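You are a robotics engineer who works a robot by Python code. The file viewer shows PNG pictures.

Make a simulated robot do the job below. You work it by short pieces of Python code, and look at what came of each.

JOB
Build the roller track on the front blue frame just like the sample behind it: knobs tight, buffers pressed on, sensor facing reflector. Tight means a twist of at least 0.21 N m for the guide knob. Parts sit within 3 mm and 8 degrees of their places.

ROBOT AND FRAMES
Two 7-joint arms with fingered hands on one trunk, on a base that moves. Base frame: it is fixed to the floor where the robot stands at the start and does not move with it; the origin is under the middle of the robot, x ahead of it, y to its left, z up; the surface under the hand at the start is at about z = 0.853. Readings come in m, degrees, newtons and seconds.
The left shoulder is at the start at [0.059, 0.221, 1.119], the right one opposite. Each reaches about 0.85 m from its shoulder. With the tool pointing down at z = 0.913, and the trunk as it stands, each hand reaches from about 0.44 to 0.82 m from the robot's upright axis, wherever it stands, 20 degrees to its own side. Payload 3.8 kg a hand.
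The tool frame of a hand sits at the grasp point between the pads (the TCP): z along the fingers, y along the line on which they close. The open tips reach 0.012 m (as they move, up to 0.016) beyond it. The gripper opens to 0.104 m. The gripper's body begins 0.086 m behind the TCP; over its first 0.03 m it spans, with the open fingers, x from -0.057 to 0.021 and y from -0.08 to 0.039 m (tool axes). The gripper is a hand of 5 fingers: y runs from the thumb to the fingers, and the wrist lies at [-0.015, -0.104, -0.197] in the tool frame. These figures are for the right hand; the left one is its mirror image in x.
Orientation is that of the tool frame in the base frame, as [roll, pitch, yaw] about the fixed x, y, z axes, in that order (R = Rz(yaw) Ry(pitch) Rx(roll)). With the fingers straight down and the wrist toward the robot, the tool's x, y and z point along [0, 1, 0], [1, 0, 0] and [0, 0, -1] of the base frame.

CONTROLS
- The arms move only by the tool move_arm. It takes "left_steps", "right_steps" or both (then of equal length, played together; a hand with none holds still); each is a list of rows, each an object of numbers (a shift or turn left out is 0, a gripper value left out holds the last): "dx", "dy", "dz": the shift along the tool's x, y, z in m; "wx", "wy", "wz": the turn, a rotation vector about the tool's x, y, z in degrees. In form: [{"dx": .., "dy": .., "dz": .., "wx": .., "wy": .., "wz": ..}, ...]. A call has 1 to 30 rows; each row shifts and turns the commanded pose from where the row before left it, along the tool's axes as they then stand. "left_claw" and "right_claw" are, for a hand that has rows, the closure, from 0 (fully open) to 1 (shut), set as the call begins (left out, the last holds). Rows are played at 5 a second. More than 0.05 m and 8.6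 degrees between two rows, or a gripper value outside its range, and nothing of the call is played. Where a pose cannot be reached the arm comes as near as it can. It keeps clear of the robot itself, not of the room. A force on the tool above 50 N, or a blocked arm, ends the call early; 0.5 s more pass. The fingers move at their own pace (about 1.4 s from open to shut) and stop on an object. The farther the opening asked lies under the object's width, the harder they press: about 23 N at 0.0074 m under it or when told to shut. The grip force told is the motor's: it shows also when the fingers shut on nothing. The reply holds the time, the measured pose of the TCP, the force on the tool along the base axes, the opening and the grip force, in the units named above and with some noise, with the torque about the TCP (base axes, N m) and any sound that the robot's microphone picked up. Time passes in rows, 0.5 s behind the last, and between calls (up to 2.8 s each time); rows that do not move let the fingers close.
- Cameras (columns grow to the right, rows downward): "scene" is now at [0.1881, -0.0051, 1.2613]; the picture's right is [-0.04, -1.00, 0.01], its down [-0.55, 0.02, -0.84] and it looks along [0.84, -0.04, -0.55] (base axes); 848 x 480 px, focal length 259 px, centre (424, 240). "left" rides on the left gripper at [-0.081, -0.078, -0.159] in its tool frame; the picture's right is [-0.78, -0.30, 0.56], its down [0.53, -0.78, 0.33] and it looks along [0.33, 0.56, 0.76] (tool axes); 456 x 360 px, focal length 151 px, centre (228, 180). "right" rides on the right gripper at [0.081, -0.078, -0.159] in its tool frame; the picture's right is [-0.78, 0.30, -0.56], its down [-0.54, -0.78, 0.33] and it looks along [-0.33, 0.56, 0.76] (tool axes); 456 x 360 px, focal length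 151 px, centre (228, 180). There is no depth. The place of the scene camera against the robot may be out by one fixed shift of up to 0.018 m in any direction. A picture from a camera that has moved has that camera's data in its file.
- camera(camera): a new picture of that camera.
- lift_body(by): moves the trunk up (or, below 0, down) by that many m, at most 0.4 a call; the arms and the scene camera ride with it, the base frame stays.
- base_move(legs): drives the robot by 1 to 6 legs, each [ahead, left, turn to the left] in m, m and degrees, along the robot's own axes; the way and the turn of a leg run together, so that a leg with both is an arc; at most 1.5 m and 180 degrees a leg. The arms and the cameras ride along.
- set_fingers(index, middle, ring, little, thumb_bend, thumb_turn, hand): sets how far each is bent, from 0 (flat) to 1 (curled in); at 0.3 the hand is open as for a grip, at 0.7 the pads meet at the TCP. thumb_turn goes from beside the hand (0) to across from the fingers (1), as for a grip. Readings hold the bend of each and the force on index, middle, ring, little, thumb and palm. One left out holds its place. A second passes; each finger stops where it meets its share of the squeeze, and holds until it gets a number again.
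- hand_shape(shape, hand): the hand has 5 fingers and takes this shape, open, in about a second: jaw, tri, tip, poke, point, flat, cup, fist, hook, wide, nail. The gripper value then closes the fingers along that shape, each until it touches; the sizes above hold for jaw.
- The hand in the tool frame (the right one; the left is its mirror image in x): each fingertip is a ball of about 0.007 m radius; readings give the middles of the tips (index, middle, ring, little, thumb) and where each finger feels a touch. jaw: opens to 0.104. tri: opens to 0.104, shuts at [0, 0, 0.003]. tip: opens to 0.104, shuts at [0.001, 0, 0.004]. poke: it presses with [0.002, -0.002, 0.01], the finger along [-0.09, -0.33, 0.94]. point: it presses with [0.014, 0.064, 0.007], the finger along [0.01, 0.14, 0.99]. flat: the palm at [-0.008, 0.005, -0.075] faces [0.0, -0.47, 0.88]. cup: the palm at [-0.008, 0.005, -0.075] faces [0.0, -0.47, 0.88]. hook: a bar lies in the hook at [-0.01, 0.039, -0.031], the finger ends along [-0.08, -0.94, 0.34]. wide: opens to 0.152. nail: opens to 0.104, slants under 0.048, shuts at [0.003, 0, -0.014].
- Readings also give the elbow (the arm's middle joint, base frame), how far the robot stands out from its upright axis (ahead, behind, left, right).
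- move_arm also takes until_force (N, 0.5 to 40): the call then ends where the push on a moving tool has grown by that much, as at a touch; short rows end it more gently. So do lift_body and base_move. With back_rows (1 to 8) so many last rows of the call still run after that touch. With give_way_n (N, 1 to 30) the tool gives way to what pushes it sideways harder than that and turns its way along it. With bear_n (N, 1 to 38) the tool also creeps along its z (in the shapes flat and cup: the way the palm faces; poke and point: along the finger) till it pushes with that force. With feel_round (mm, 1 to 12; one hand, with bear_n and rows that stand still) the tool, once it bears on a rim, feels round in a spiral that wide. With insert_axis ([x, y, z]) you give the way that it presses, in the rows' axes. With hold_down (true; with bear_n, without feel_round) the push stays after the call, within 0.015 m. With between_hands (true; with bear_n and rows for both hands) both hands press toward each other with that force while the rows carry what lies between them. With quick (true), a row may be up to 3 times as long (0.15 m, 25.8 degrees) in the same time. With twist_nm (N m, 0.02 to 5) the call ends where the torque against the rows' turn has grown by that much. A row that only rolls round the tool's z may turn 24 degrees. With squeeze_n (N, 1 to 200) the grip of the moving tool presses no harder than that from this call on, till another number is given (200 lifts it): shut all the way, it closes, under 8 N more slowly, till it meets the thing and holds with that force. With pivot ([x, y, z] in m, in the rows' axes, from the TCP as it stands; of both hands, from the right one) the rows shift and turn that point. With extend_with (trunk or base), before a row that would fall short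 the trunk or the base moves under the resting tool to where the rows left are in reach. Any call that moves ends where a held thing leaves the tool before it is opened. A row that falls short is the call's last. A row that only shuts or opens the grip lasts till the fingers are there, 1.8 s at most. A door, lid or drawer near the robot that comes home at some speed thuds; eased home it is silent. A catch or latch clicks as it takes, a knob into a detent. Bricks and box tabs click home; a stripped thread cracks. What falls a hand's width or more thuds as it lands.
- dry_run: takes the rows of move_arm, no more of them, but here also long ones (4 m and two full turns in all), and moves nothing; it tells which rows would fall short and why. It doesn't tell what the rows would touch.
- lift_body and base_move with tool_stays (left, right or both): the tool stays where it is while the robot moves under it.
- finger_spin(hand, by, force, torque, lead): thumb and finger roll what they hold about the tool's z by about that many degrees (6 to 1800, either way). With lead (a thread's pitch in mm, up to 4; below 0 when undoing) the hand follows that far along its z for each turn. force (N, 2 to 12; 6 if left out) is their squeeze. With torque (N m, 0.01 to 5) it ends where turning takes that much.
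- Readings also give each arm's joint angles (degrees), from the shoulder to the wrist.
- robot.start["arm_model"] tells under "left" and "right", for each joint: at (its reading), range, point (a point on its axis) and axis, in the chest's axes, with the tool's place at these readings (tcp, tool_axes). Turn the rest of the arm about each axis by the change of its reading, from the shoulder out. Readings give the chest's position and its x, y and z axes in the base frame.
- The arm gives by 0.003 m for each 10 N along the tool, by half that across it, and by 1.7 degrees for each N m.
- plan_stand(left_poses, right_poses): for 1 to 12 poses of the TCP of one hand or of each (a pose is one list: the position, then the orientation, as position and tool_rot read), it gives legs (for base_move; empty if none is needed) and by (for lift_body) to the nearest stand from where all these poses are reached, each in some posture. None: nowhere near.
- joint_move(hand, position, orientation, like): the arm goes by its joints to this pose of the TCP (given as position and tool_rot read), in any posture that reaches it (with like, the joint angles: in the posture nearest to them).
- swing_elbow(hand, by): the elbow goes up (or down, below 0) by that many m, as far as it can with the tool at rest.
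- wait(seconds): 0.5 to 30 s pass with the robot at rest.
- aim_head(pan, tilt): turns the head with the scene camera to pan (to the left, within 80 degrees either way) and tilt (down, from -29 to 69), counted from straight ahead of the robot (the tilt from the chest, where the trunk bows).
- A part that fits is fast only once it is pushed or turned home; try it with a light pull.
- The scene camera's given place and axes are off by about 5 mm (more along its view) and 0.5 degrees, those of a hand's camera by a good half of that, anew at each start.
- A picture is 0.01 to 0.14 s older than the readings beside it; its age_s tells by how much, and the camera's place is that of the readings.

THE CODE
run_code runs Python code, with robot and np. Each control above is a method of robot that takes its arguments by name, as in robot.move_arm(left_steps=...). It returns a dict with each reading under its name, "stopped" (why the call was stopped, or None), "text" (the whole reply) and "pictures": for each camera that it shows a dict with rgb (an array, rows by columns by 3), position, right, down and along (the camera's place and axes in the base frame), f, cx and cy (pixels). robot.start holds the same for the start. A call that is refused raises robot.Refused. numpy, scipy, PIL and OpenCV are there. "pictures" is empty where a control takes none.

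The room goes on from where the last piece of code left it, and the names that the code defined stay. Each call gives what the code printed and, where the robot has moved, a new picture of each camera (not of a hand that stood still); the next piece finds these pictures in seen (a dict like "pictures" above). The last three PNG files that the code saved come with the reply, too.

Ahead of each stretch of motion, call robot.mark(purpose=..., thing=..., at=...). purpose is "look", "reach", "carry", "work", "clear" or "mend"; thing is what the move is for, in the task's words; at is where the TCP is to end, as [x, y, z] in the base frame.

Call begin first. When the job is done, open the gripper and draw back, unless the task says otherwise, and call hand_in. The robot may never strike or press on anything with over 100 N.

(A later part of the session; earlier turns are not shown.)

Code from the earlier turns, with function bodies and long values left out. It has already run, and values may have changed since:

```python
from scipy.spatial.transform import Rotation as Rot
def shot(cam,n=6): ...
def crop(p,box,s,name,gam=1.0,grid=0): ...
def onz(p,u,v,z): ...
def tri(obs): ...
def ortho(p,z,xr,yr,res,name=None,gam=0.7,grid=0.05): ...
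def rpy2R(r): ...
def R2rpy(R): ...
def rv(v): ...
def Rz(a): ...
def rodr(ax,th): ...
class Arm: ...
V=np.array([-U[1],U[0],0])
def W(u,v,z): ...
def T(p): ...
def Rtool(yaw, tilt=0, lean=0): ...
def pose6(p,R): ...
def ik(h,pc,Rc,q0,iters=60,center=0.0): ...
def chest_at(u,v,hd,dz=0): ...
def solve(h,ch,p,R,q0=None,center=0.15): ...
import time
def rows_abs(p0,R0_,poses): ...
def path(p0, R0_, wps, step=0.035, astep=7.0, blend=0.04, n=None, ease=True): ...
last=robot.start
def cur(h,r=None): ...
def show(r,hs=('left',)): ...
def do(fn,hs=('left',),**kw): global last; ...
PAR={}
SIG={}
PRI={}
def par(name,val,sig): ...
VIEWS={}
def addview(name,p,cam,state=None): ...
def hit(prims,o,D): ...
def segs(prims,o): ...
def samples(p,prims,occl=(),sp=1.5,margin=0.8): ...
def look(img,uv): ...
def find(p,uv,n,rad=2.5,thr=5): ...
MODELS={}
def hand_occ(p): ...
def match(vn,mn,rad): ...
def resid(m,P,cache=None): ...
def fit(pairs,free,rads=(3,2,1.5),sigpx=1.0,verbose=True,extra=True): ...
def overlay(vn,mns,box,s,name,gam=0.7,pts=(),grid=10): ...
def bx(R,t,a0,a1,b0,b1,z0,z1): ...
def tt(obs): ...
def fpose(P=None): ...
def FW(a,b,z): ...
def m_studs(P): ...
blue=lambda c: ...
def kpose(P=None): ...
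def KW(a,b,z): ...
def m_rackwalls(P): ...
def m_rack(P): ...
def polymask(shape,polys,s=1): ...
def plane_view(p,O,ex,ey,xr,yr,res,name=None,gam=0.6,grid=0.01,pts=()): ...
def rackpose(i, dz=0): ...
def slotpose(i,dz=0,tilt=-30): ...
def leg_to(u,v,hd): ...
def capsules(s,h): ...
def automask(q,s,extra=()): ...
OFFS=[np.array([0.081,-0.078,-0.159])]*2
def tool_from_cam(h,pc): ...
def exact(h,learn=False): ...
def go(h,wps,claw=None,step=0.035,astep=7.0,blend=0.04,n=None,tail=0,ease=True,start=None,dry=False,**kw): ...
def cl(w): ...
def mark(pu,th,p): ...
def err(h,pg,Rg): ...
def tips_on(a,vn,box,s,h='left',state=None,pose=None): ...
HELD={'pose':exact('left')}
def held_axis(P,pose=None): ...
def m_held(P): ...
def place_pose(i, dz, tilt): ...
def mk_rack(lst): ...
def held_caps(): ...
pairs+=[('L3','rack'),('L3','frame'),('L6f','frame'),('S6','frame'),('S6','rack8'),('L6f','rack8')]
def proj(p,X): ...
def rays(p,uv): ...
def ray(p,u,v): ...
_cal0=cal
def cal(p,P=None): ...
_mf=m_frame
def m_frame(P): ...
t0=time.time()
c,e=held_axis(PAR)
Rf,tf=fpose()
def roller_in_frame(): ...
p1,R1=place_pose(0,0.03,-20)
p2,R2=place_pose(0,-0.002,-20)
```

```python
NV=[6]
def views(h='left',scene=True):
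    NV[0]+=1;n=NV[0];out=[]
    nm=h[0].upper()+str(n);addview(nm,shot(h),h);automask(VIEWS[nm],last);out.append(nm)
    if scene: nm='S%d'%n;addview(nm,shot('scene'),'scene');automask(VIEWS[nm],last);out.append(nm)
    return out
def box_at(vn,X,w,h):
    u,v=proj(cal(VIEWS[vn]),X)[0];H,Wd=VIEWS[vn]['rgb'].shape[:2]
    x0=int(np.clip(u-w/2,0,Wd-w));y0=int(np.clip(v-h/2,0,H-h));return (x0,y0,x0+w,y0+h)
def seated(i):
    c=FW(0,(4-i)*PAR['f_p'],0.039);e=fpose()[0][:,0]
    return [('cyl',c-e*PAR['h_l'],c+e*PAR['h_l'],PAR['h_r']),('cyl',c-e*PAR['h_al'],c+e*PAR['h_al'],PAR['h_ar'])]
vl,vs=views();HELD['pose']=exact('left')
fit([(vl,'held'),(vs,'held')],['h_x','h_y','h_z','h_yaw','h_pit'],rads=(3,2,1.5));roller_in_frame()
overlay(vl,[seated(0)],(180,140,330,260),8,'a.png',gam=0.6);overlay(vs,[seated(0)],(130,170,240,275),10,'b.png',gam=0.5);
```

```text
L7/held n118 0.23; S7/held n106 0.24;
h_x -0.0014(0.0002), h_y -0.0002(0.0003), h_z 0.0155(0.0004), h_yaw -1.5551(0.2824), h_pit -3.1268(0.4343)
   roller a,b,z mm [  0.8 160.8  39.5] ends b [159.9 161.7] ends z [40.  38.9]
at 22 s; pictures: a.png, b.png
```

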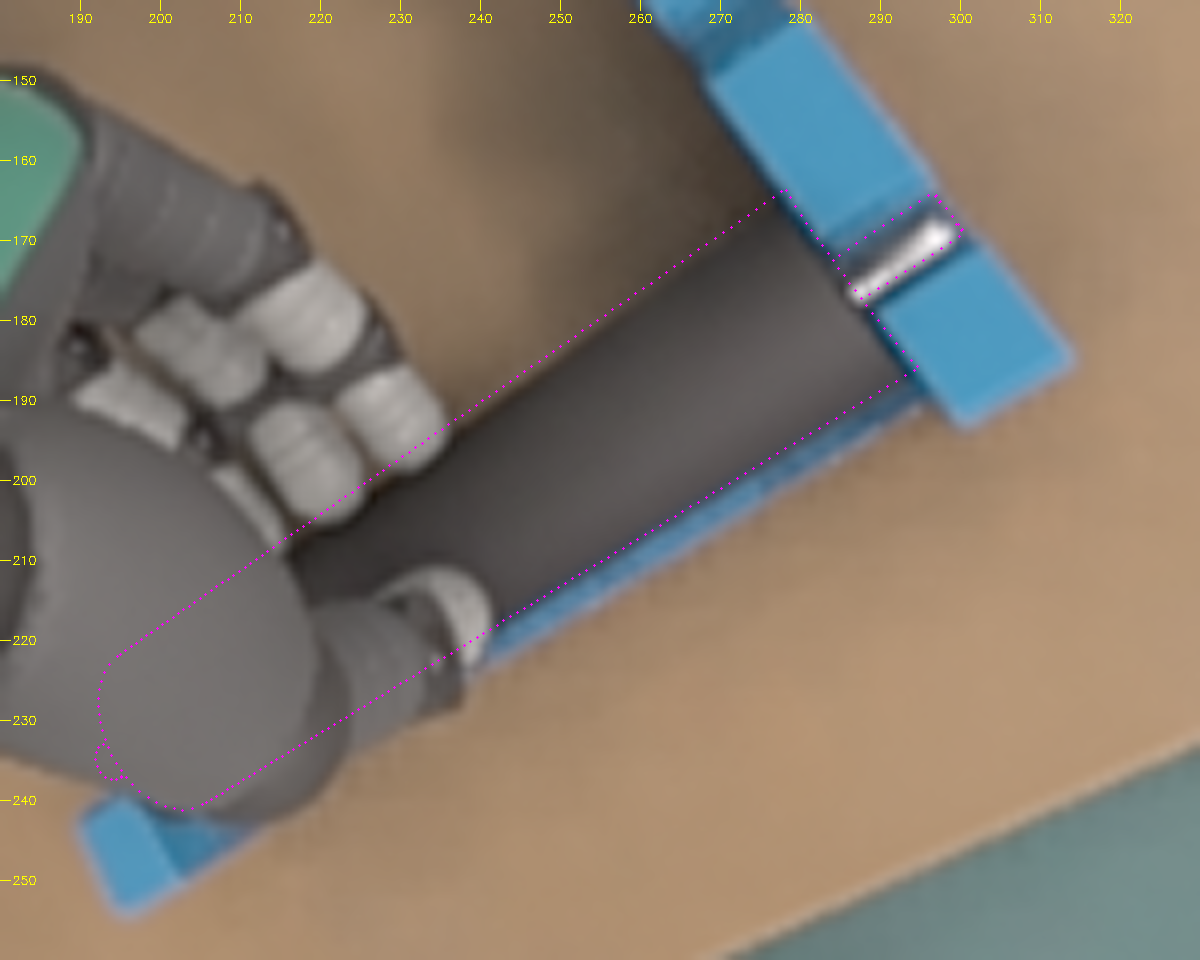

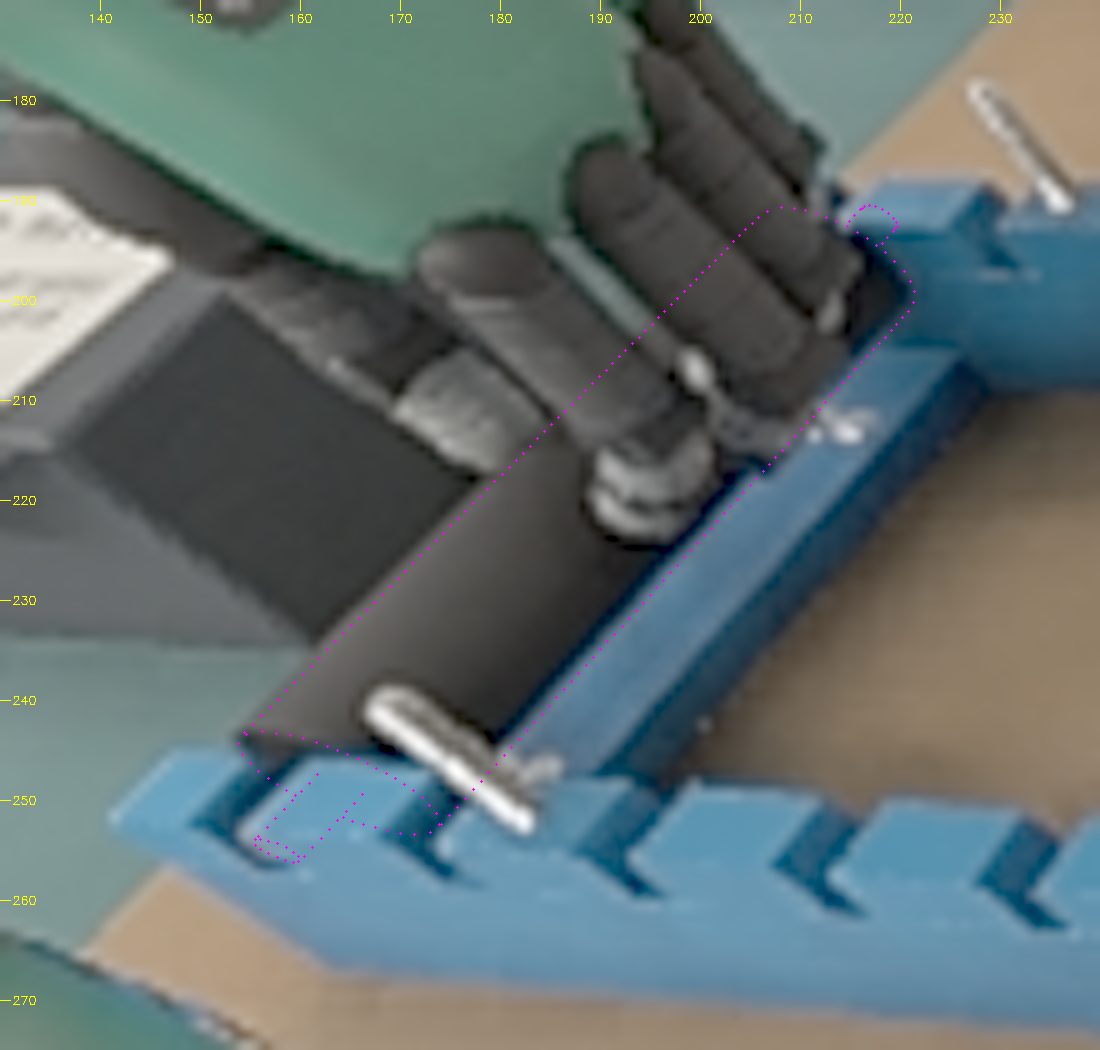

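```python
print(last['left_fingertips'],last['left_touch'])
def pick_pose(i,tilt,hz=0.002,hy=0.0):
    R=Rtool(-90+PAR['k_yaw'],tilt);c=KW(0,(4-i)*PAR['k_p'],PAR['k_z'])
    return c-R@np.array([0,hy,hz]),R
def chest_now(): return np.array(last['chest position']),np.array(last['chest axes']).T
for tl in (-5,-10,-15,-20):
    pg,Rg=pick_pose(8,tl)
    for d in (0,0.08):
        q,e,mar,pts=solve('left',chest_now(),pg+[0,0,d],Rg,[84,-9,-73,61,73,-63,-10],center=0.05);print(tl,d,q.round(),round(e,4),round(mar))
p,R=exact('left');pg,Rg=pick_pose(8,-12)
wps=[(p-R[:,2]*0.025,R),(p+[0,0,0.07]-V*0.03,R),(pg+[0,0,0.08],Rg),(pg-Rg[:,2]*0.025,Rg),(pg,Rg)]
go('left',wps,step=0.045,dry=True);
```

```text
[[-0.0058, 0.0182, 0.0045], [0.012, 0.0169, 0.0015], [0.0269, 0.014, -0.0006], [0.0421, 0.0163, -0.0128], [0.0005, -0.0146, 0.0031]] [[-0.0058, 0.0126, 0.0069], [0.0084, 0.0149, 0.009], None, None, [-0.0006, -0.009, 0.0054]]
-5 0 [ 89. -12. -76.  55.  77. -65. -11.] 0.0 11
-5 0.08 [ 98. -13. -74.  53.  83. -71. -10.] 0.0 10
-10 0 [ 91. -17. -77.  46.  80. -69. -13.] 0.0 6
-10 0.08 [101. -18. -75.  44.  85. -74. -13.] 0.0 5
-15 0 [ 98. -23. -89.  35.  94. -69. -17.] 0.0003 0
-15 0.08 [109. -23. -90.  35. 104. -73. -17.] 0.0031 0
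-20 0 [ 96. -23. -83.  35.  85. -74. -15.] 0.0192 0
-20 0.08 [106. -23. -82.  35.  93. -79. -14.] 0.0211 0
25 every row is in reach
left fingertips at the last pose, as now bent (base frame): [[0.584, -0.482, 0.883], [0.601, -0.479, 0.886], [0.616, -0.474, 0.888], [0.632, -0.476, 0.899], [0.585, -0.449, 0.891]]
at 22 s; pictures: scene
```

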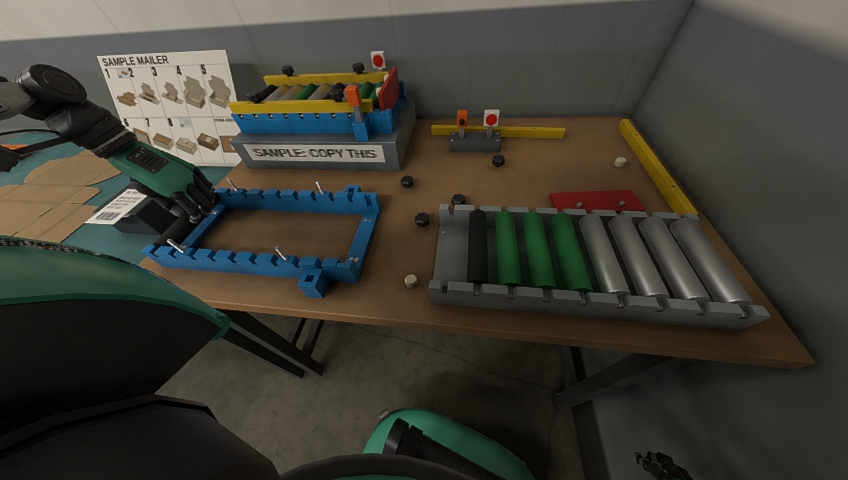

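```python
def release_and_reach(i,tilt,hz,name,w=0.034,pre=0.022):
    p,R=exact('left');pg,Rg=pick_pose(i,tilt,hz)
    mark('clear',CURNAME[0],p+[0,0,0.06])
    wps=[(p-R[:,2]*0.03,R),(p-R[:,2]*0.03+[0,0,0.04]-V*0.04,R),(pg+[0,0,0.075],Rg),(pg-Rg[:,2]*pre,Rg)]
    ps=path(p,R,wps,step=0.045,blend=0.04)
    ps=[(p,R)]+ps
    rows=rows_abs(p,R,ps)
    mark('reach',name,pg)
    r=do('move_arm',left_steps=rows,left_claw=cl(w))
    CURNAME[0]=name
    err('left',pg-Rg[:,2]*pre,Rg)
    return pg,Rg
CURNAME=['black roller']
pg,Rg=release_and_reach(8,-10,0.001,'steel roller')
vl,vs=views()
overlay(vl,['rack8'],(170,130,330,260),7,'a.png',gam=0.6);overlay(vs,['frame',seated(0)],(130,170,260,285),9,'b.png',gam=0.5);
```

```text
t 28.7 stopped: None
left uvz [ 0.5215 -0.5435  0.9131] rpy [-169.9, 0.2, 8.5] F [0.5, -0.3, 0.4] Tq [-0.04, 0.01, -0.01] w 0.0346 g 0.0 ff [0.0, 0.0, 0.0, 0.1, 0.0, 0.1]
   q [97.6, -18.0, -84.0, 43.0, 90.1, -66.8, -13.8] elbow [ 0.431 -0.164  1.114]
   extra {"left joints allow a turn about the tool's z of": [10.0, -50.0]}
   err uvz mm [ 3.9  0.7 -3.2] rot [0.01 0.37 0.38]
at 29 s; pictures: scene, left, a.png, b.png
```

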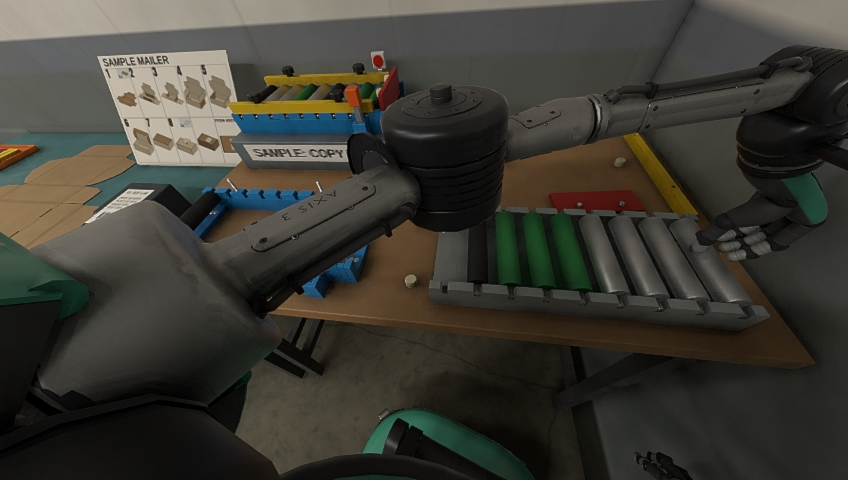

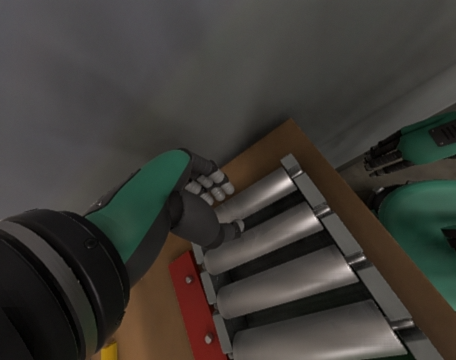

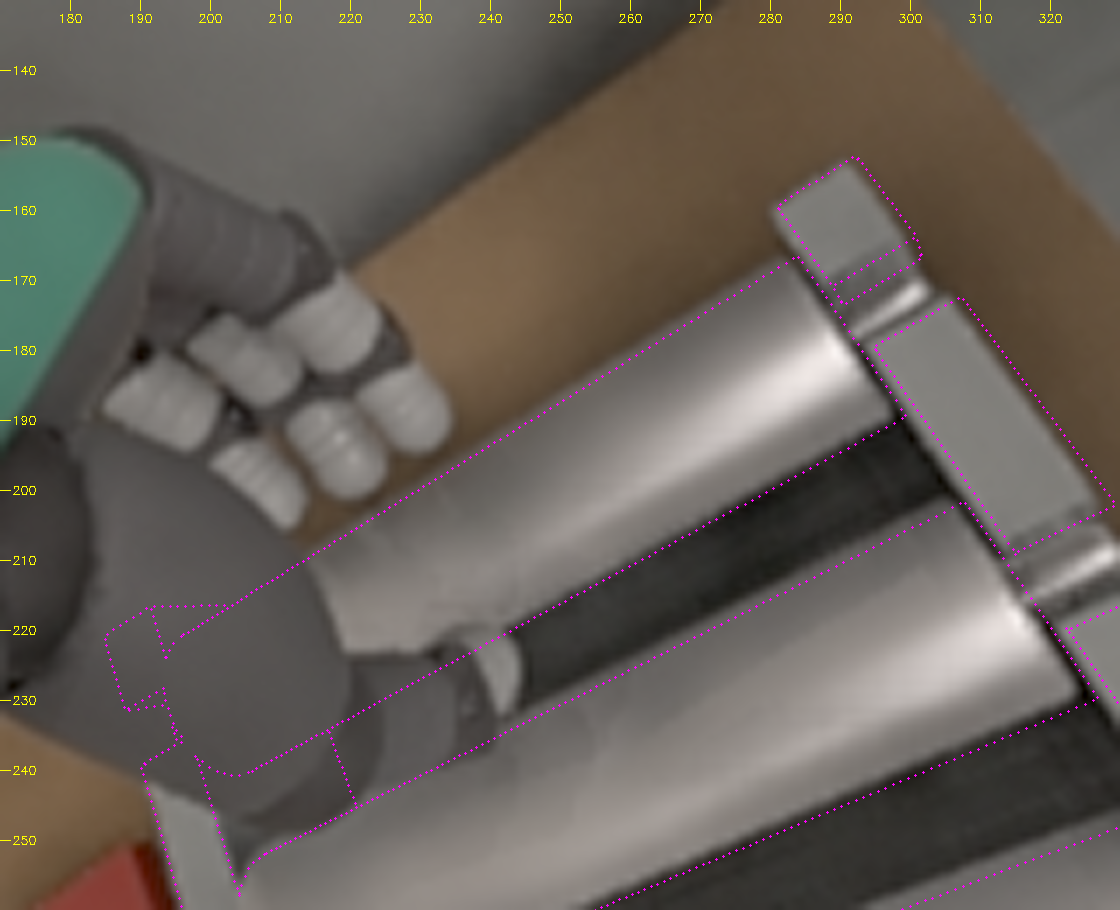

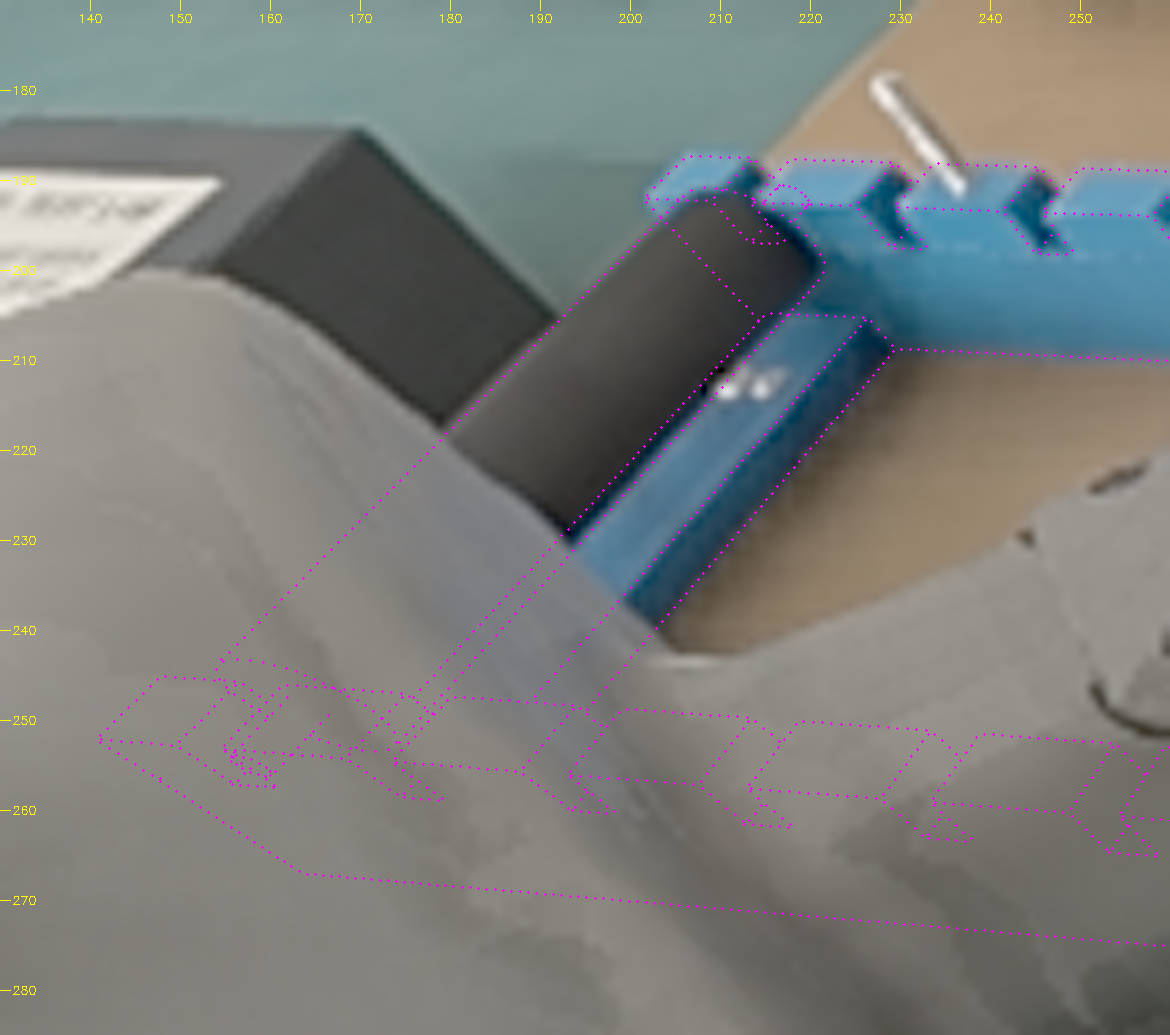

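```python
CMD={}
def sync(h):
    CMD[h]=exact(h)[1]
def go(h,wps,claw=None,step=0.035,astep=7.0,blend=0.04,n=None,tail=0,lead=0,ease=True,dry=False,**kw):
    p,R=exact(h,learn=not dry)
    free=np.linalg.norm(last[h+'_force'])<2.2 and last[h+'_grasp_force']<1.5
    if free or h not in CMD or np.degrees(Rot.from_matrix(CMD[h].T@R).magnitude())>2.5: CMD[h]=R
    R=CMD[h]
    ps=[(p,R)]*lead+path(p,R,wps,step=step,astep=astep,blend=blend,n=n,ease=ease)
    rows=rows_abs(p,R,ps)+[dict(dx=0.0)]*tail
    if dry:
        t=robot.dry_run(**{h+'_steps':rows[:30]})['text'];print(len(rows),t);return t
    k=dict(kw)
    if claw is not None: k[h+'_claw']=float(claw)
    while rows:
        r=do('move_arm',hs=(h,),**{h+'_steps':rows[:30]},**k);rows=rows[30:]
        if r['stopped']: break
    CMD[h]=ps[-1][1]
    if r['stopped']:
        Rn=exact(h)[1];j=np.argmin([Rot.from_matrix(q[1].T@Rn).magnitude()+5*np.linalg.norm(q[0]-exact_p) for exact_p in [np.array(last[h+'_position'])] for q in ps]);CMD[h]=ps[j][1]
    return r
def grip(h='left',claw=1.0,**kw):
    r=do('move_arm',hs=(h,),**{h+'_steps':[dict(dx=0.0)],h+'_claw':claw},**kw);print('   tips',r[h+'_fingertips']);return r
go('left',[(pg-Rg[:,2]*0.014,Rg),(pg,Rg)],step=0.005,blend=0.003,ease=False,until_force=6)
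err('left',pg,Rg)
grip();p,R=err('left',pg,Rg);print(R.T@(rackpose(8)[0]-p))
```

```text
t 30.2 stopped: None
left uvz [ 0.5162 -0.5404  0.8956] rpy [-169.9, -0.2, 8.1] F [0.8, -2.5, 1.3] Tq [0.02, -0.03, -0.03] w 0.0356 g 0.0 ff [0.7, 0.7, 0.4, 0.0, 1.6, 0.1]
   q [95.8, -16.2, -85.2, 46.9, 88.4, -65.2, -12.2] elbow [ 0.438 -0.156  1.106]
   extra {'left_touch': [[-0.0065, 0.0189, 0.0037], [0.0108, 0.0191, 0.0042], [0.0275, 0.0185, 0.0013], None, [-0.003, -0.0303, 0.0045]], "left joints allow a turn about the tool's z of": [10.0, -60.0]}
   err uvz mm [-2.2 -1.7  2.2] rot [-0.04 -0.2  -0.11]
t 32.0 stopped: None
left uvz [ 0.5169 -0.5401  0.8949] rpy [-170.0, -0.2, 7.9] F [0.5, -2.9, -0.9] Tq [-0.01, 0.03, -0.11] w 0.0274 g 23.0 ff [10.5, 6.8, 3.8, 0.1, 18.6, 0.1]
   q [95.7, -15.9, -85.2, 47.4, 88.4, -65.2, -12.2] elbow [ 0.438 -0.154  1.101]
   extra {'left_mean force': [0.06, -1.91, 0.23], 'left_touch': [[-0.0063, 0.0201, 0.0037], [0.0118, 0.0203, 0.0037], [0.0279, 0.0204, 0.0016], None, [0.0001, -0.0118, 0.0023]], 'right_mean force': [-0.24, 0.03, -0.09], "left joints allow a turn about the tool's z of": [10.0, -60.0]}
   tips [[-0.0047, 0.0238, 0.004], [0.012, 0.0238, 0.0048], [0.0275, 0.0238, -0.0008], [0.0431, 0.0205, -0.0125], [-0.0001, -0.0156, 0.0017]]
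   err uvz mm [-2.5  0.6  0.8] rot [-0.01 -0.1  -0.36]
[0.0025 0.0007 0.0017]
at 32 s; pictures: scene, left
```

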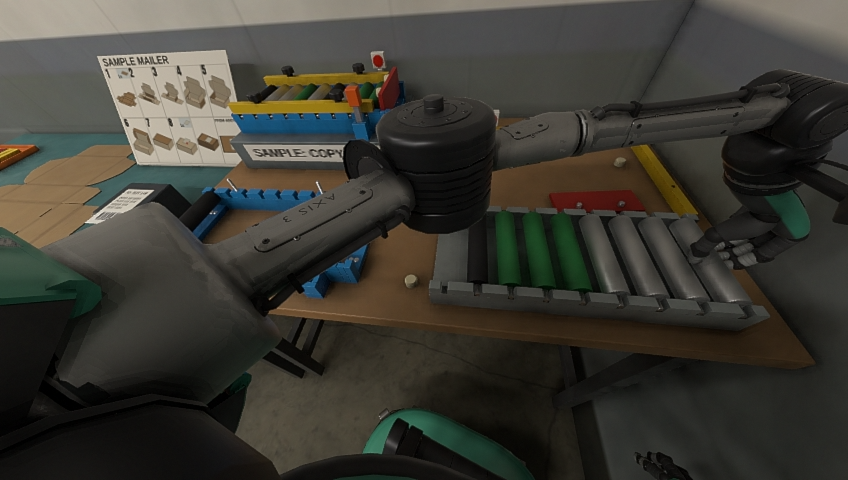

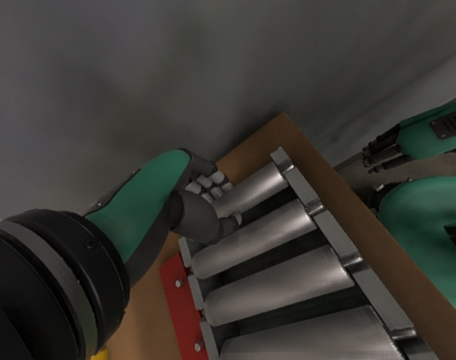

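```python
def guess_held(i):
    p,R=exact('left');c=R.T@(rackpose(i)[0]-p);t=last['left_touch']
    hy=(t[0][1]+t[4][1])/2 if t[0] and t[4] else 0.002
    for k,v,s in [('h_x',c[0],0.002),('h_y',0.5*(hy+c[1]),0.003),('h_z',c[2],0.003),('h_yaw',-1,3),('h_pit',0,3)]: par(k,float(v),s)
def carry_to_slot(j,name,tilt=-28,dz=0.04):
    p,R=exact('left');R=CMD['left'];pp,Rp=place_pose(j,dz,tilt)
    mark('carry',name,place_pose(j,0,tilt)[0])
    go('left',[(p+[0,0,0.03],R),(p+[0,0,0.08],R),(pp+[0,0,0.08-dz],Rp),(pp,Rp)],step=0.042,blend=0.045)
    err('left',pp,Rp)
def measure_held(others=()):
    vl,vs=views();HELD['pose']=exact('left')
    fit([(vl,'held'),(vs,'held')],['h_x','h_y','h_z','h_yaw','h_pit'],rads=(4,3,2,1.5,1.5));roller_in_frame()
    overlay(vl,['held'],(190,130,330,250),7,'a.png',gam=0.6);overlay(vs,['held'],box_at(vs,held_axis(PAR)[0],120,120),8,'b.png',gam=0.5)
    return vl,vs
guess_held(8);carry_to_slot(1,'steel roller');vl,vs=measure_held()
```

```text
t 37.6 stopped: None
left uvz [0.5371 0.3306 0.9339] rpy [-152.1, 0.4, 7.3] F [-0.6, 0.2, -1.7] Tq [0.01, -0.01, -0.02] w 0.0273 g 23.3 ff [11.8, 6.7, 2.9, 0.1, 20.3, 0.1]
   q [100.9, 107.3, -85.4, 94.3, 99.1, -95.7, -86.8] elbow [0.223 0.32  1.123]
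   extra {'left_touch': [[-0.0057, 0.0202, 0.0039], [0.0112, 0.0189, 0.0034], [0.0285, 0.018, 0.0021], None, [0.0004, -0.0121, 0.0023]], "left joints allow a turn about the tool's z of": [40.0, -170.0]}
   err uvz mm [ 4.8  1.7 -2.3] rot [-0.01 -0.12 -0.09]
L9/held n117 0.44; S9/held n102 0.42;
h_x 0.0026(0.0002), h_y 0.0012(0.0004), h_z 0.0032(0.0007), h_yaw -2.7195(0.3513), h_pit -2.3912(0.5944)
   roller a,b,z mm [  5.  123.   76.2] ends b [119.4 126.7] ends z [77.9 74.5]
at 38 s; pictures: scene, left, a.png, b.png
```

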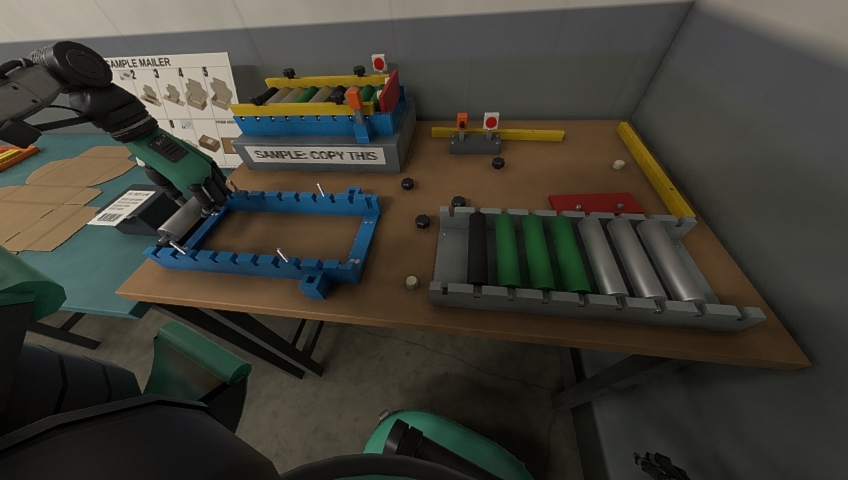

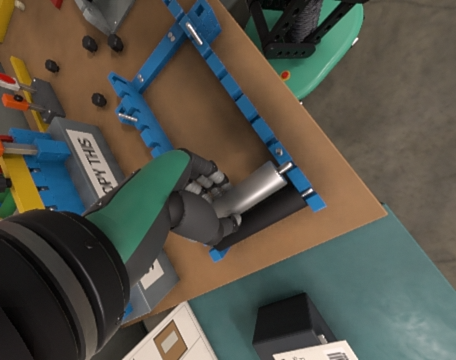

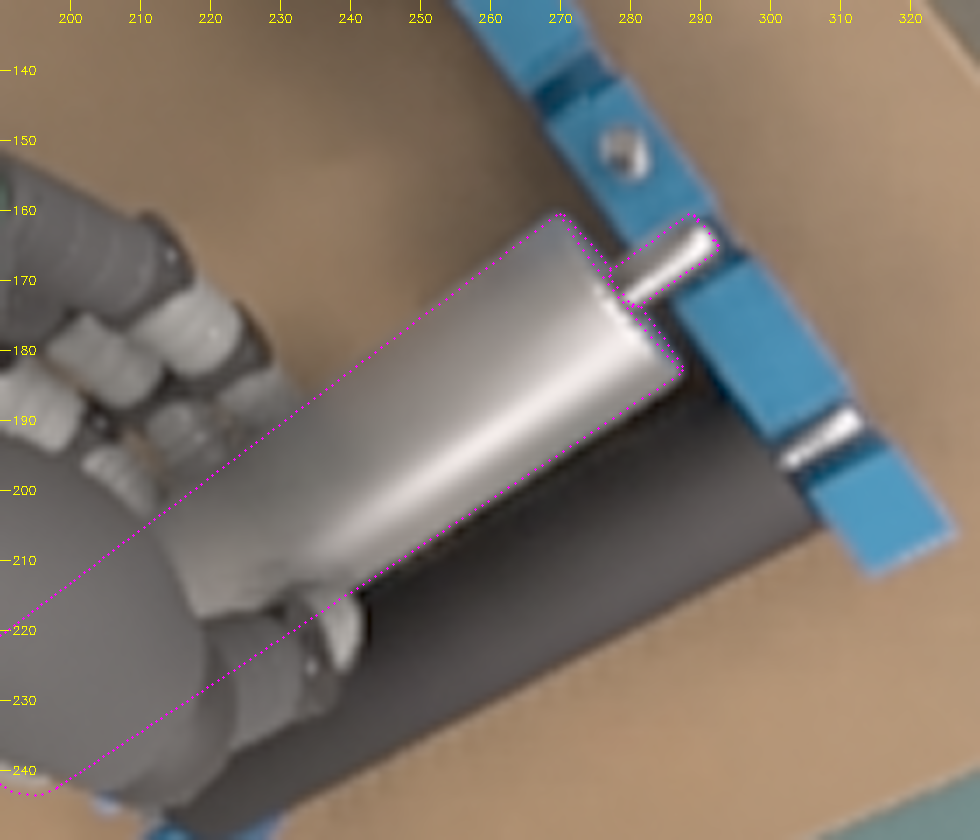

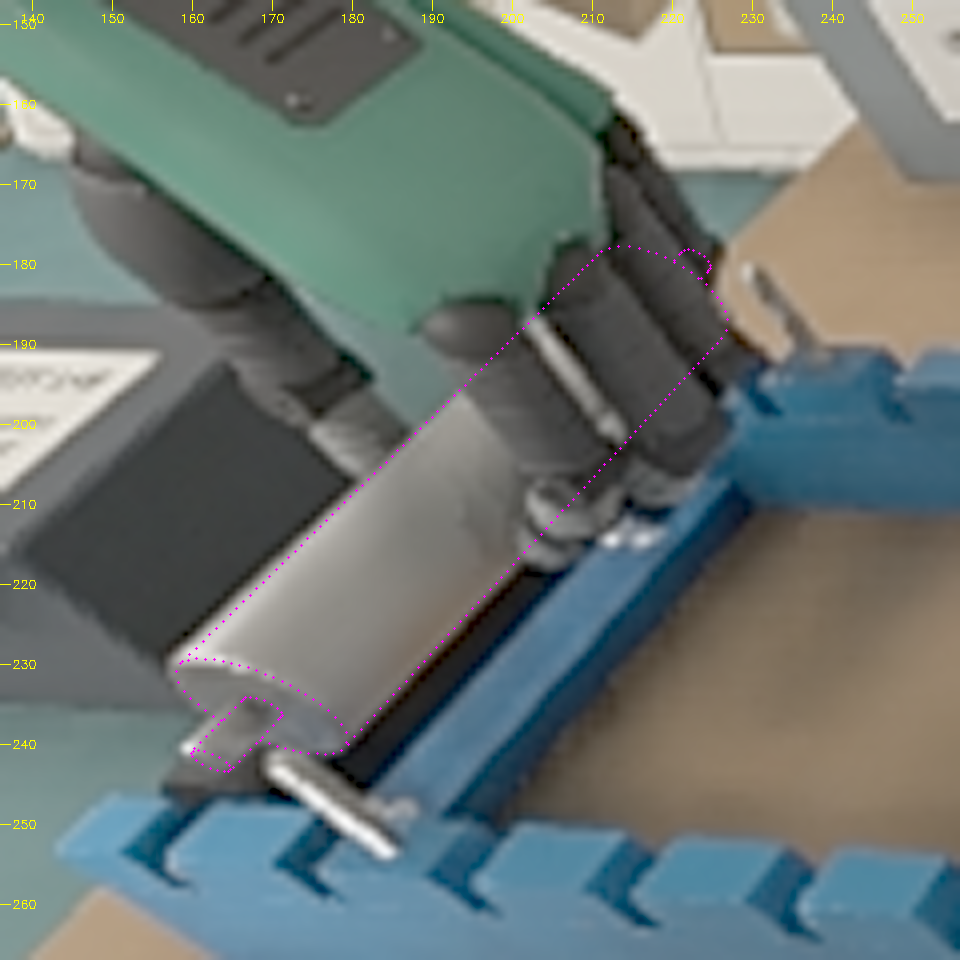

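```python
_cal1=cal
def cal(p,P=None):
    P=P or PAR;q=_cal1(p,P);n='v'+p.get('name','')
    if n+'_tx' in P:
        q['position']=q['position']+np.array([P[n+'_t'+k] for k in 'xyz']);Rv=rv([P[n+'_r'+k] for k in 'xyz'])
        for k in ('right','down','along'): q[k]=Rv@q[k]
    return q
def register(vn,mns,st_=0.0015,sr=0.2,caps=None):
    for k in 'xyz': par('v%s_t%s'%(vn,k),0.0,st_);par('v%s_r%s'%(vn,k),0.0,sr)
    old=VIEWS[vn]['mask'].copy()
    if caps is not None: automask(VIEWS[vn],last,caps)
    fit([(vn,m) for m in mns],['v%s_*'%vn],rads=(2.5,1.5,1.5));VIEWS[vn]['mask']=old
PLACED=[0]
def m_frame_r(P):
    R,t=fpose(P);o=m_frame(P)
    for i in PLACED:
        b=(4-i)*P['f_p'];o.append(('cyl',R@np.array([-P['h_l'],b,0.039])+t,R@np.array([P['h_l'],b,0.039])+t,P['h_r']))
    return o
MODELS['frameR']=(m_frame_r,blue)
print(last['chest position'],last['chest axes'],last['robot x, y, heading'])
register(vl,['frameR'],caps=held_caps());register(vs,['frameR'],caps=held_caps())
fit([(vl,'held'),(vs,'held')],['h_*'],rads=(3,2,1.5,1.5));roller_in_frame()
overlay(vl,['held','frameR'],(190,130,330,250),7,'a.png',gam=0.6);overlay(vs,['held','frameR'],box_at(vs,held_axis(PAR)[0],120,120),8,'b.png',gam=0.5);
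```

```text
[0.1304, -0.1617, 1.1295] [[0.9761, -0.1376, -0.1681], [0.1395, 0.9902, -0.0004], [0.1666, -0.0231, 0.9858]] [0.1074, -0.1616, -8.2]
L9/frameR n989 0.22;
vL9_tx -0.0016(0.0003), vL9_rx -0.0123(0.0713), vL9_ty -0.0020(0.0003), vL9_ry -0.0058(0.0829), vL9_tz 0.0017(0.0004), vL9_rz -0.0714(0.0326)
S9/frameR n1291 0.21;
vS9_tx -0.0002(0.0006), vS9_rx -0.0047(0.0571), vS9_ty 0.0001(0.0004), vS9_ry -0.0488(0.0712), vS9_tz -0.0002(0.0007), vS9_rz 0.0073(0.0444)
L9/held n119 0.16; S9/held n106 0.22;
h_x 0.0018(0.0015), h_y 0.0028(0.0004), h_z 0.0011(0.0006), h_yaw -2.1406(0.3418), h_pit -2.4627(0.5465), h_l 0.0736(0.0015), h_r 0.0162(0.0001), h_al 0.0891(0.0015), h_ar 0.0033(0.0002)
   roller a,b,z mm [  4.2 120.7  77.4] ends b [117.7 123.7] ends z [79.5 75.2]
at 38 s; pictures: a.png, b.png
```

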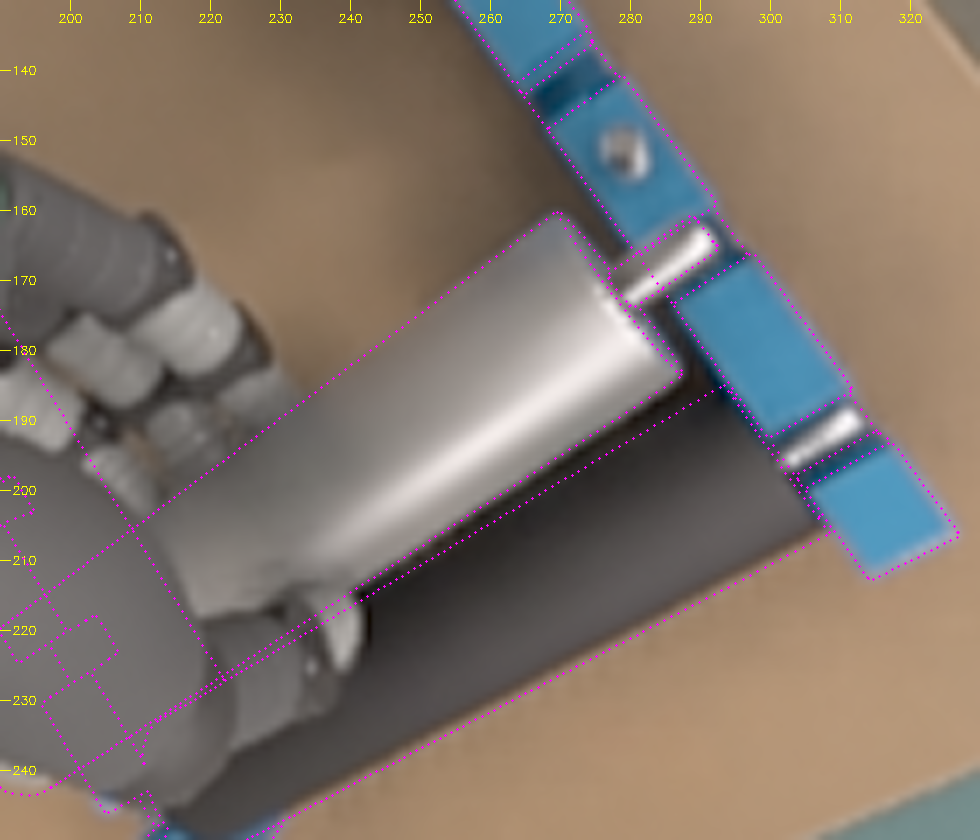

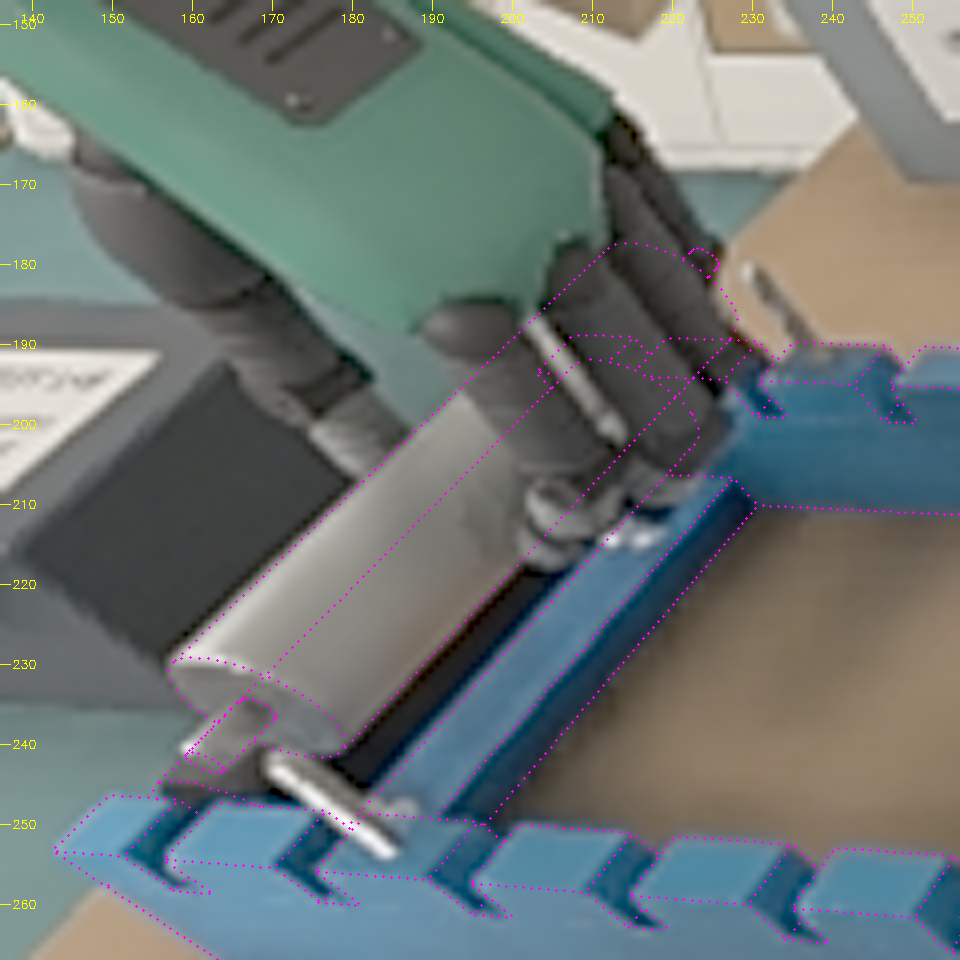

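```python
print(np.array(OFFS[2:]).round(4).T, np.array(OFFS[2:]).mean(0), np.array(OFFS[2:]).std(0))
OFF0=np.mean(OFFS,0)
def skew(a): return np.array([[0,-a[2],a[1]],[a[2],0,-a[0]],[-a[1],a[0],0]])
class Trk:
    def __init__(s,h):
        s.h=h;s.reset()
    def reset(s):
        s.p,s.R=cur(s.h);s.C=np.diag([0.002**2]*3+[np.radians(0.3)**2]*3);s.meas()
    def upd(s,p,R,sp,sr):
        y=np.r_[p-s.p,Rot.from_matrix(R@s.R.T).as_rotvec()];Rm=np.diag([sp**2]*3+[np.radians(sr)**2]*3)
        Kg=s.C@np.linalg.inv(s.C+Rm);d=Kg@y;s.C=(np.eye(6)-Kg)@s.C
        s.p=s.p+d[:3];s.R=Rot.from_rotvec(d[3:]).as_matrix()@s.R;return y
    def meas(s):
        h=s.h;F=np.linalg.norm(last[h+'_force']);Tq=np.linalg.norm(last[h+'_ft_torque'])
        sp=0.001+0.0003*max(0,F-2.5);sr=0.18+1.7*max(0,Tq-0.05)+0.03*max(0,F-2.5)
        a=cur(h);b=exact(h);y=np.r_[(a[0]+b[0])/2-s.p,Rot.from_matrix(a[1]@s.R.T).as_rotvec()]
        if F<4 and y@np.linalg.solve(s.C+np.diag([sp**2]*3+[np.radians(sr)**2]*3),y)>25:
            print('   (tracker jump',(T(y[:3])*1000).round(1),np.degrees(y[3:]).round(2),')');s.C=s.C+np.outer(y,y)+np.diag([0.001**2]*3+[np.radians(0.1)**2]*3)
        s.upd(*a,sp,sr);s.upd(*b,sp,sr)
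        return y
    def move(s,p,R):
        Fm=np.eye(6);Fm[:3,3:]=-skew(p-s.p);d=np.linalg.norm(p-s.p)
        s.C=Fm@s.C@Fm.T+np.diag([(0.0001+0.001*min(d,0.6))**2]*3+[np.radians(0.015+0.08*min(d,0.6))**2]*3);s.p=np.array(p,float);s.R=R
TR={h:Trk(h) for h in ('left','right')}
def seen_pose(vn):
    # tool pose implied by a registered hand view
    q=VIEWS[vn];p,R=tool_from_cam(q['cam'],q);n='v'+vn
    Rv=rv([PAR[n+'_r'+k] for k in 'xyz']);c=np.array(q['position'])
    return c+np.array([PAR[n+'_t'+k] for k in 'xyz'])+Rv@(p-c),Rv@R
def pose(h='left'): return TR[h].p.copy(),TR[h].R.copy()
def after(h,ps,r):
    t=TR[h];short=any('short' in str(k) for k in r.keys())
    if r['stopped'] or short:
        pm,Rm=cur(h);P_=[(t.p,t.R)]+ps;best=None
        for a,b in zip(P_[:-1],P_[1:]):
            dv=Rot.from_matrix(b[1]@a[1].T).as_rotvec()
            for f in np.linspace(0,1,11):
                pp=a[0]+(b[0]-a[0])*f;RR=Rot.from_rotvec(dv*f).as_matrix()@a[1];c=np.linalg.norm(pp-pm)+0.05*Rot.from_matrix(RR.T@Rm).magnitude()
                if best is None or c<best[0]: best=(c,pp,RR,b[0]-a[0],dv)
        t.move(best[1],best[2]);d=np.r_[best[3],best[4]];d=d/(np.linalg.norm(d[:3])+0.05*np.linalg.norm(d[3:])+1e-9)*0.003
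        t.C=t.C+np.outer(d,d)+np.diag([0.0004**2]*3+[np.radians(0.03)**2]*3)
    else: t.move(*ps[-1])
    y=t.meas();print('   trk',T(t.p).round(4),'innov',(T(y[:3])*1000).round(1),T(np.degrees(y[3:])).round(2))
def play(h,ps,claw=None,**kw):
    k=dict(kw)
    if claw is not None: k[h+'_claw']=float(claw)
    while ps:
        r=do('move_arm',hs=(h,),**{h+'_steps':rows_abs(*pose(h),ps[:30])},**k);after(h,ps[:30],r);ps=ps[30:]
        if r['stopped']: break
    return r
def go(h,wps,claw=None,step=0.035,astep=7.0,blend=0.04,n=None,tail=0,lead=0,ease=True,dry=False,**kw):
    p,R=pose(h);ps=[(p,R)]*lead+path(p,R,wps,step=step,astep=astep,blend=blend,n=n,ease=ease);ps=ps+[ps[-1]]*tail
    if dry:
        t=robot.dry_run(**{h+'_steps':rows_abs(p,R,ps[:30])})['text'];print(len(ps),t);return t
    return play(h,ps,claw,**kw)
def grip(h='left',claw=1.0,**kw):
    r=play(h,[pose(h)],claw,**kw);print('   tips',r[h+'_fingertips']);return r
def roller_in_frame(ps=None):
    c,e=held_axis(PAR,ps or pose());Rf,tf=fpose();c=Rf.T@(c-tf);e=Rf.T@e
    print('   roller a,b,z mm',(c*1000).round(1),'ends b',((c[1]+np.array([-1,1])*e[1]*0.082)*1000).round(1),'ends z',((c[2]+np.array([-1,1])*e[2]*0.082)*1000).round(1));return c,e
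sp_=seen_pose(vl);print(T(sp_[0]),T(pose()[0]),T(exact('left')[0]),T(cur('left')[0]))
TR['left'].upd(*sp_,0.0004,0.08)
par('h_l',0.0732,0.0002);par('h_al',0.0885,0.0003);par('h_r',0.016,0.0002);par('h_ar',0.0037,0.0001)
HELD['pose']=pose();fit([(vl,'held'),(vs,'held')],['h_*'],rads=(2,1.5,1.5));roller_in_frame();
```

```text
[[ 0.0806  0.0809  0.0806  0.0828  0.0825  0.081   0.081   0.0814  0.0803  0.0803  0.0821]
 [-0.0783 -0.0769 -0.0783 -0.0782 -0.0777 -0.0783 -0.0783 -0.078  -0.0781 -0.0784 -0.0789]
 [-0.1603 -0.1597 -0.1603 -0.1601 -0.1602 -0.1619 -0.1619 -0.1604 -0.1619 -0.1591 -0.1594]] [ 0.0812 -0.0781 -0.1605] [0.0008 0.0005 0.001 ]
[0.5358 0.3306 0.935 ] [0.5374 0.3314 0.9337] [0.5377 0.3325 0.9333] [0.5371 0.3306 0.9339]
L9/held n113 0.16; S9/held n105 0.24;
h_x 0.0028(0.0003), h_y 0.0020(0.0004), h_z 0.0031(0.0006), h_yaw -2.0377(0.3504), h_pit -2.7211(0.5659), h_l 0.0732(0.0002), h_r 0.0162(0.0001), h_al 0.0885(0.0002), h_ar 0.0037(0.0001)
   roller a,b,z mm [  3.7 120.6  77.3] ends b [117.7 123.6] ends z [79.8 74.7]
at 38 s; pictures: none, as the robot has not moved
```

```python
def lower_in(j,tilt=-28):
    p1,R1=place_pose(j,0.031,tilt);p2,R2=place_pose(j,-0.002,tilt)
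    p,R=pose();n1=max(2,int(np.ceil(np.linalg.norm(p1-p)/0.005)))
    ps=path(p,R,[(p1,R1)],n=n1,ease=False)+path(p1,R1,[(p2,R2)],n=7,ease=False)
    play('left',ps,until_force=4.5);roller_in_frame()
def check_seat(j):
    vl,vs=views()
    register(vl,['frameR'],caps=held_caps());TR['left'].upd(*seen_pose(vl),0.0008,0.3);HELD['pose']=pose()
    fit([(vl,'held'),(vs,'held')],['h_x','h_y','h_z','h_yaw','h_pit'],rads=(3,2,1.5));roller_in_frame()
    overlay(vl,[seated(j)],(190,130,330,250),7,'a.png',gam=0.6);overlay(vs,[seated(j)],box_at(vs,FW(0,(4-j)*0.04,0.04),120,120),8,'b.png',gam=0.5)
lower_in(1);check_seat(1)
```

```text
t 39.8 stopped: None
left uvz [0.5335 0.329  0.8952] rpy [-152.2, -1.5, 5.2] F [0.4, 0.5, -0.1] Tq [0.0, -0.03, 0.02] w 0.0268 g 22.8 ff [11.4, 6.0, 2.3, 0.0, 20.8, 0.1]
   q [98.9, 109.7, -90.0, 97.0, 99.3, -87.5, -90.0] elbow [0.215 0.319 1.126]
   extra {'left_touch': [[-0.0053, 0.0188, 0.003], [0.011, 0.0186, 0.004], [0.0281, 0.018, 0.0015], None, [-0.0002, -0.012, 0.0034]], "left joints allow a turn about the tool's z of": [60.0, -180.0]}
   trk [0.5327 0.3298 0.8947] innov [ 1.2 -0.   0.5] [-0.24 -0.04  0.04]
   roller a,b,z mm [  0.3 119.5  37.4] ends b [119.5 119.6] ends z [37.4 37.4]
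L10/frameR n1023 0.23;
vL10_tx -0.0009(0.0002), vL10_rx -0.1023(0.0495), vL10_ty -0.0012(0.0002), vL10_ry -0.0060(0.0731), vL10_tz 0.0015(0.0003), vL10_rz -0.1377(0.0290)
L10/held n120 0.14; S10/held n89 0.42;
h_x 0.0024(0.0002), h_y 0.0015(0.0004), h_z 0.0013(0.0006), h_yaw -2.0087(0.3923), h_pit -3.6967(0.6154)
   roller a,b,z mm [ -0.2 119.1  39.5] ends b [118.5 119.7] ends z [40.7 38.3]
at 40 s; pictures: scene, left, a.png, b.png
```

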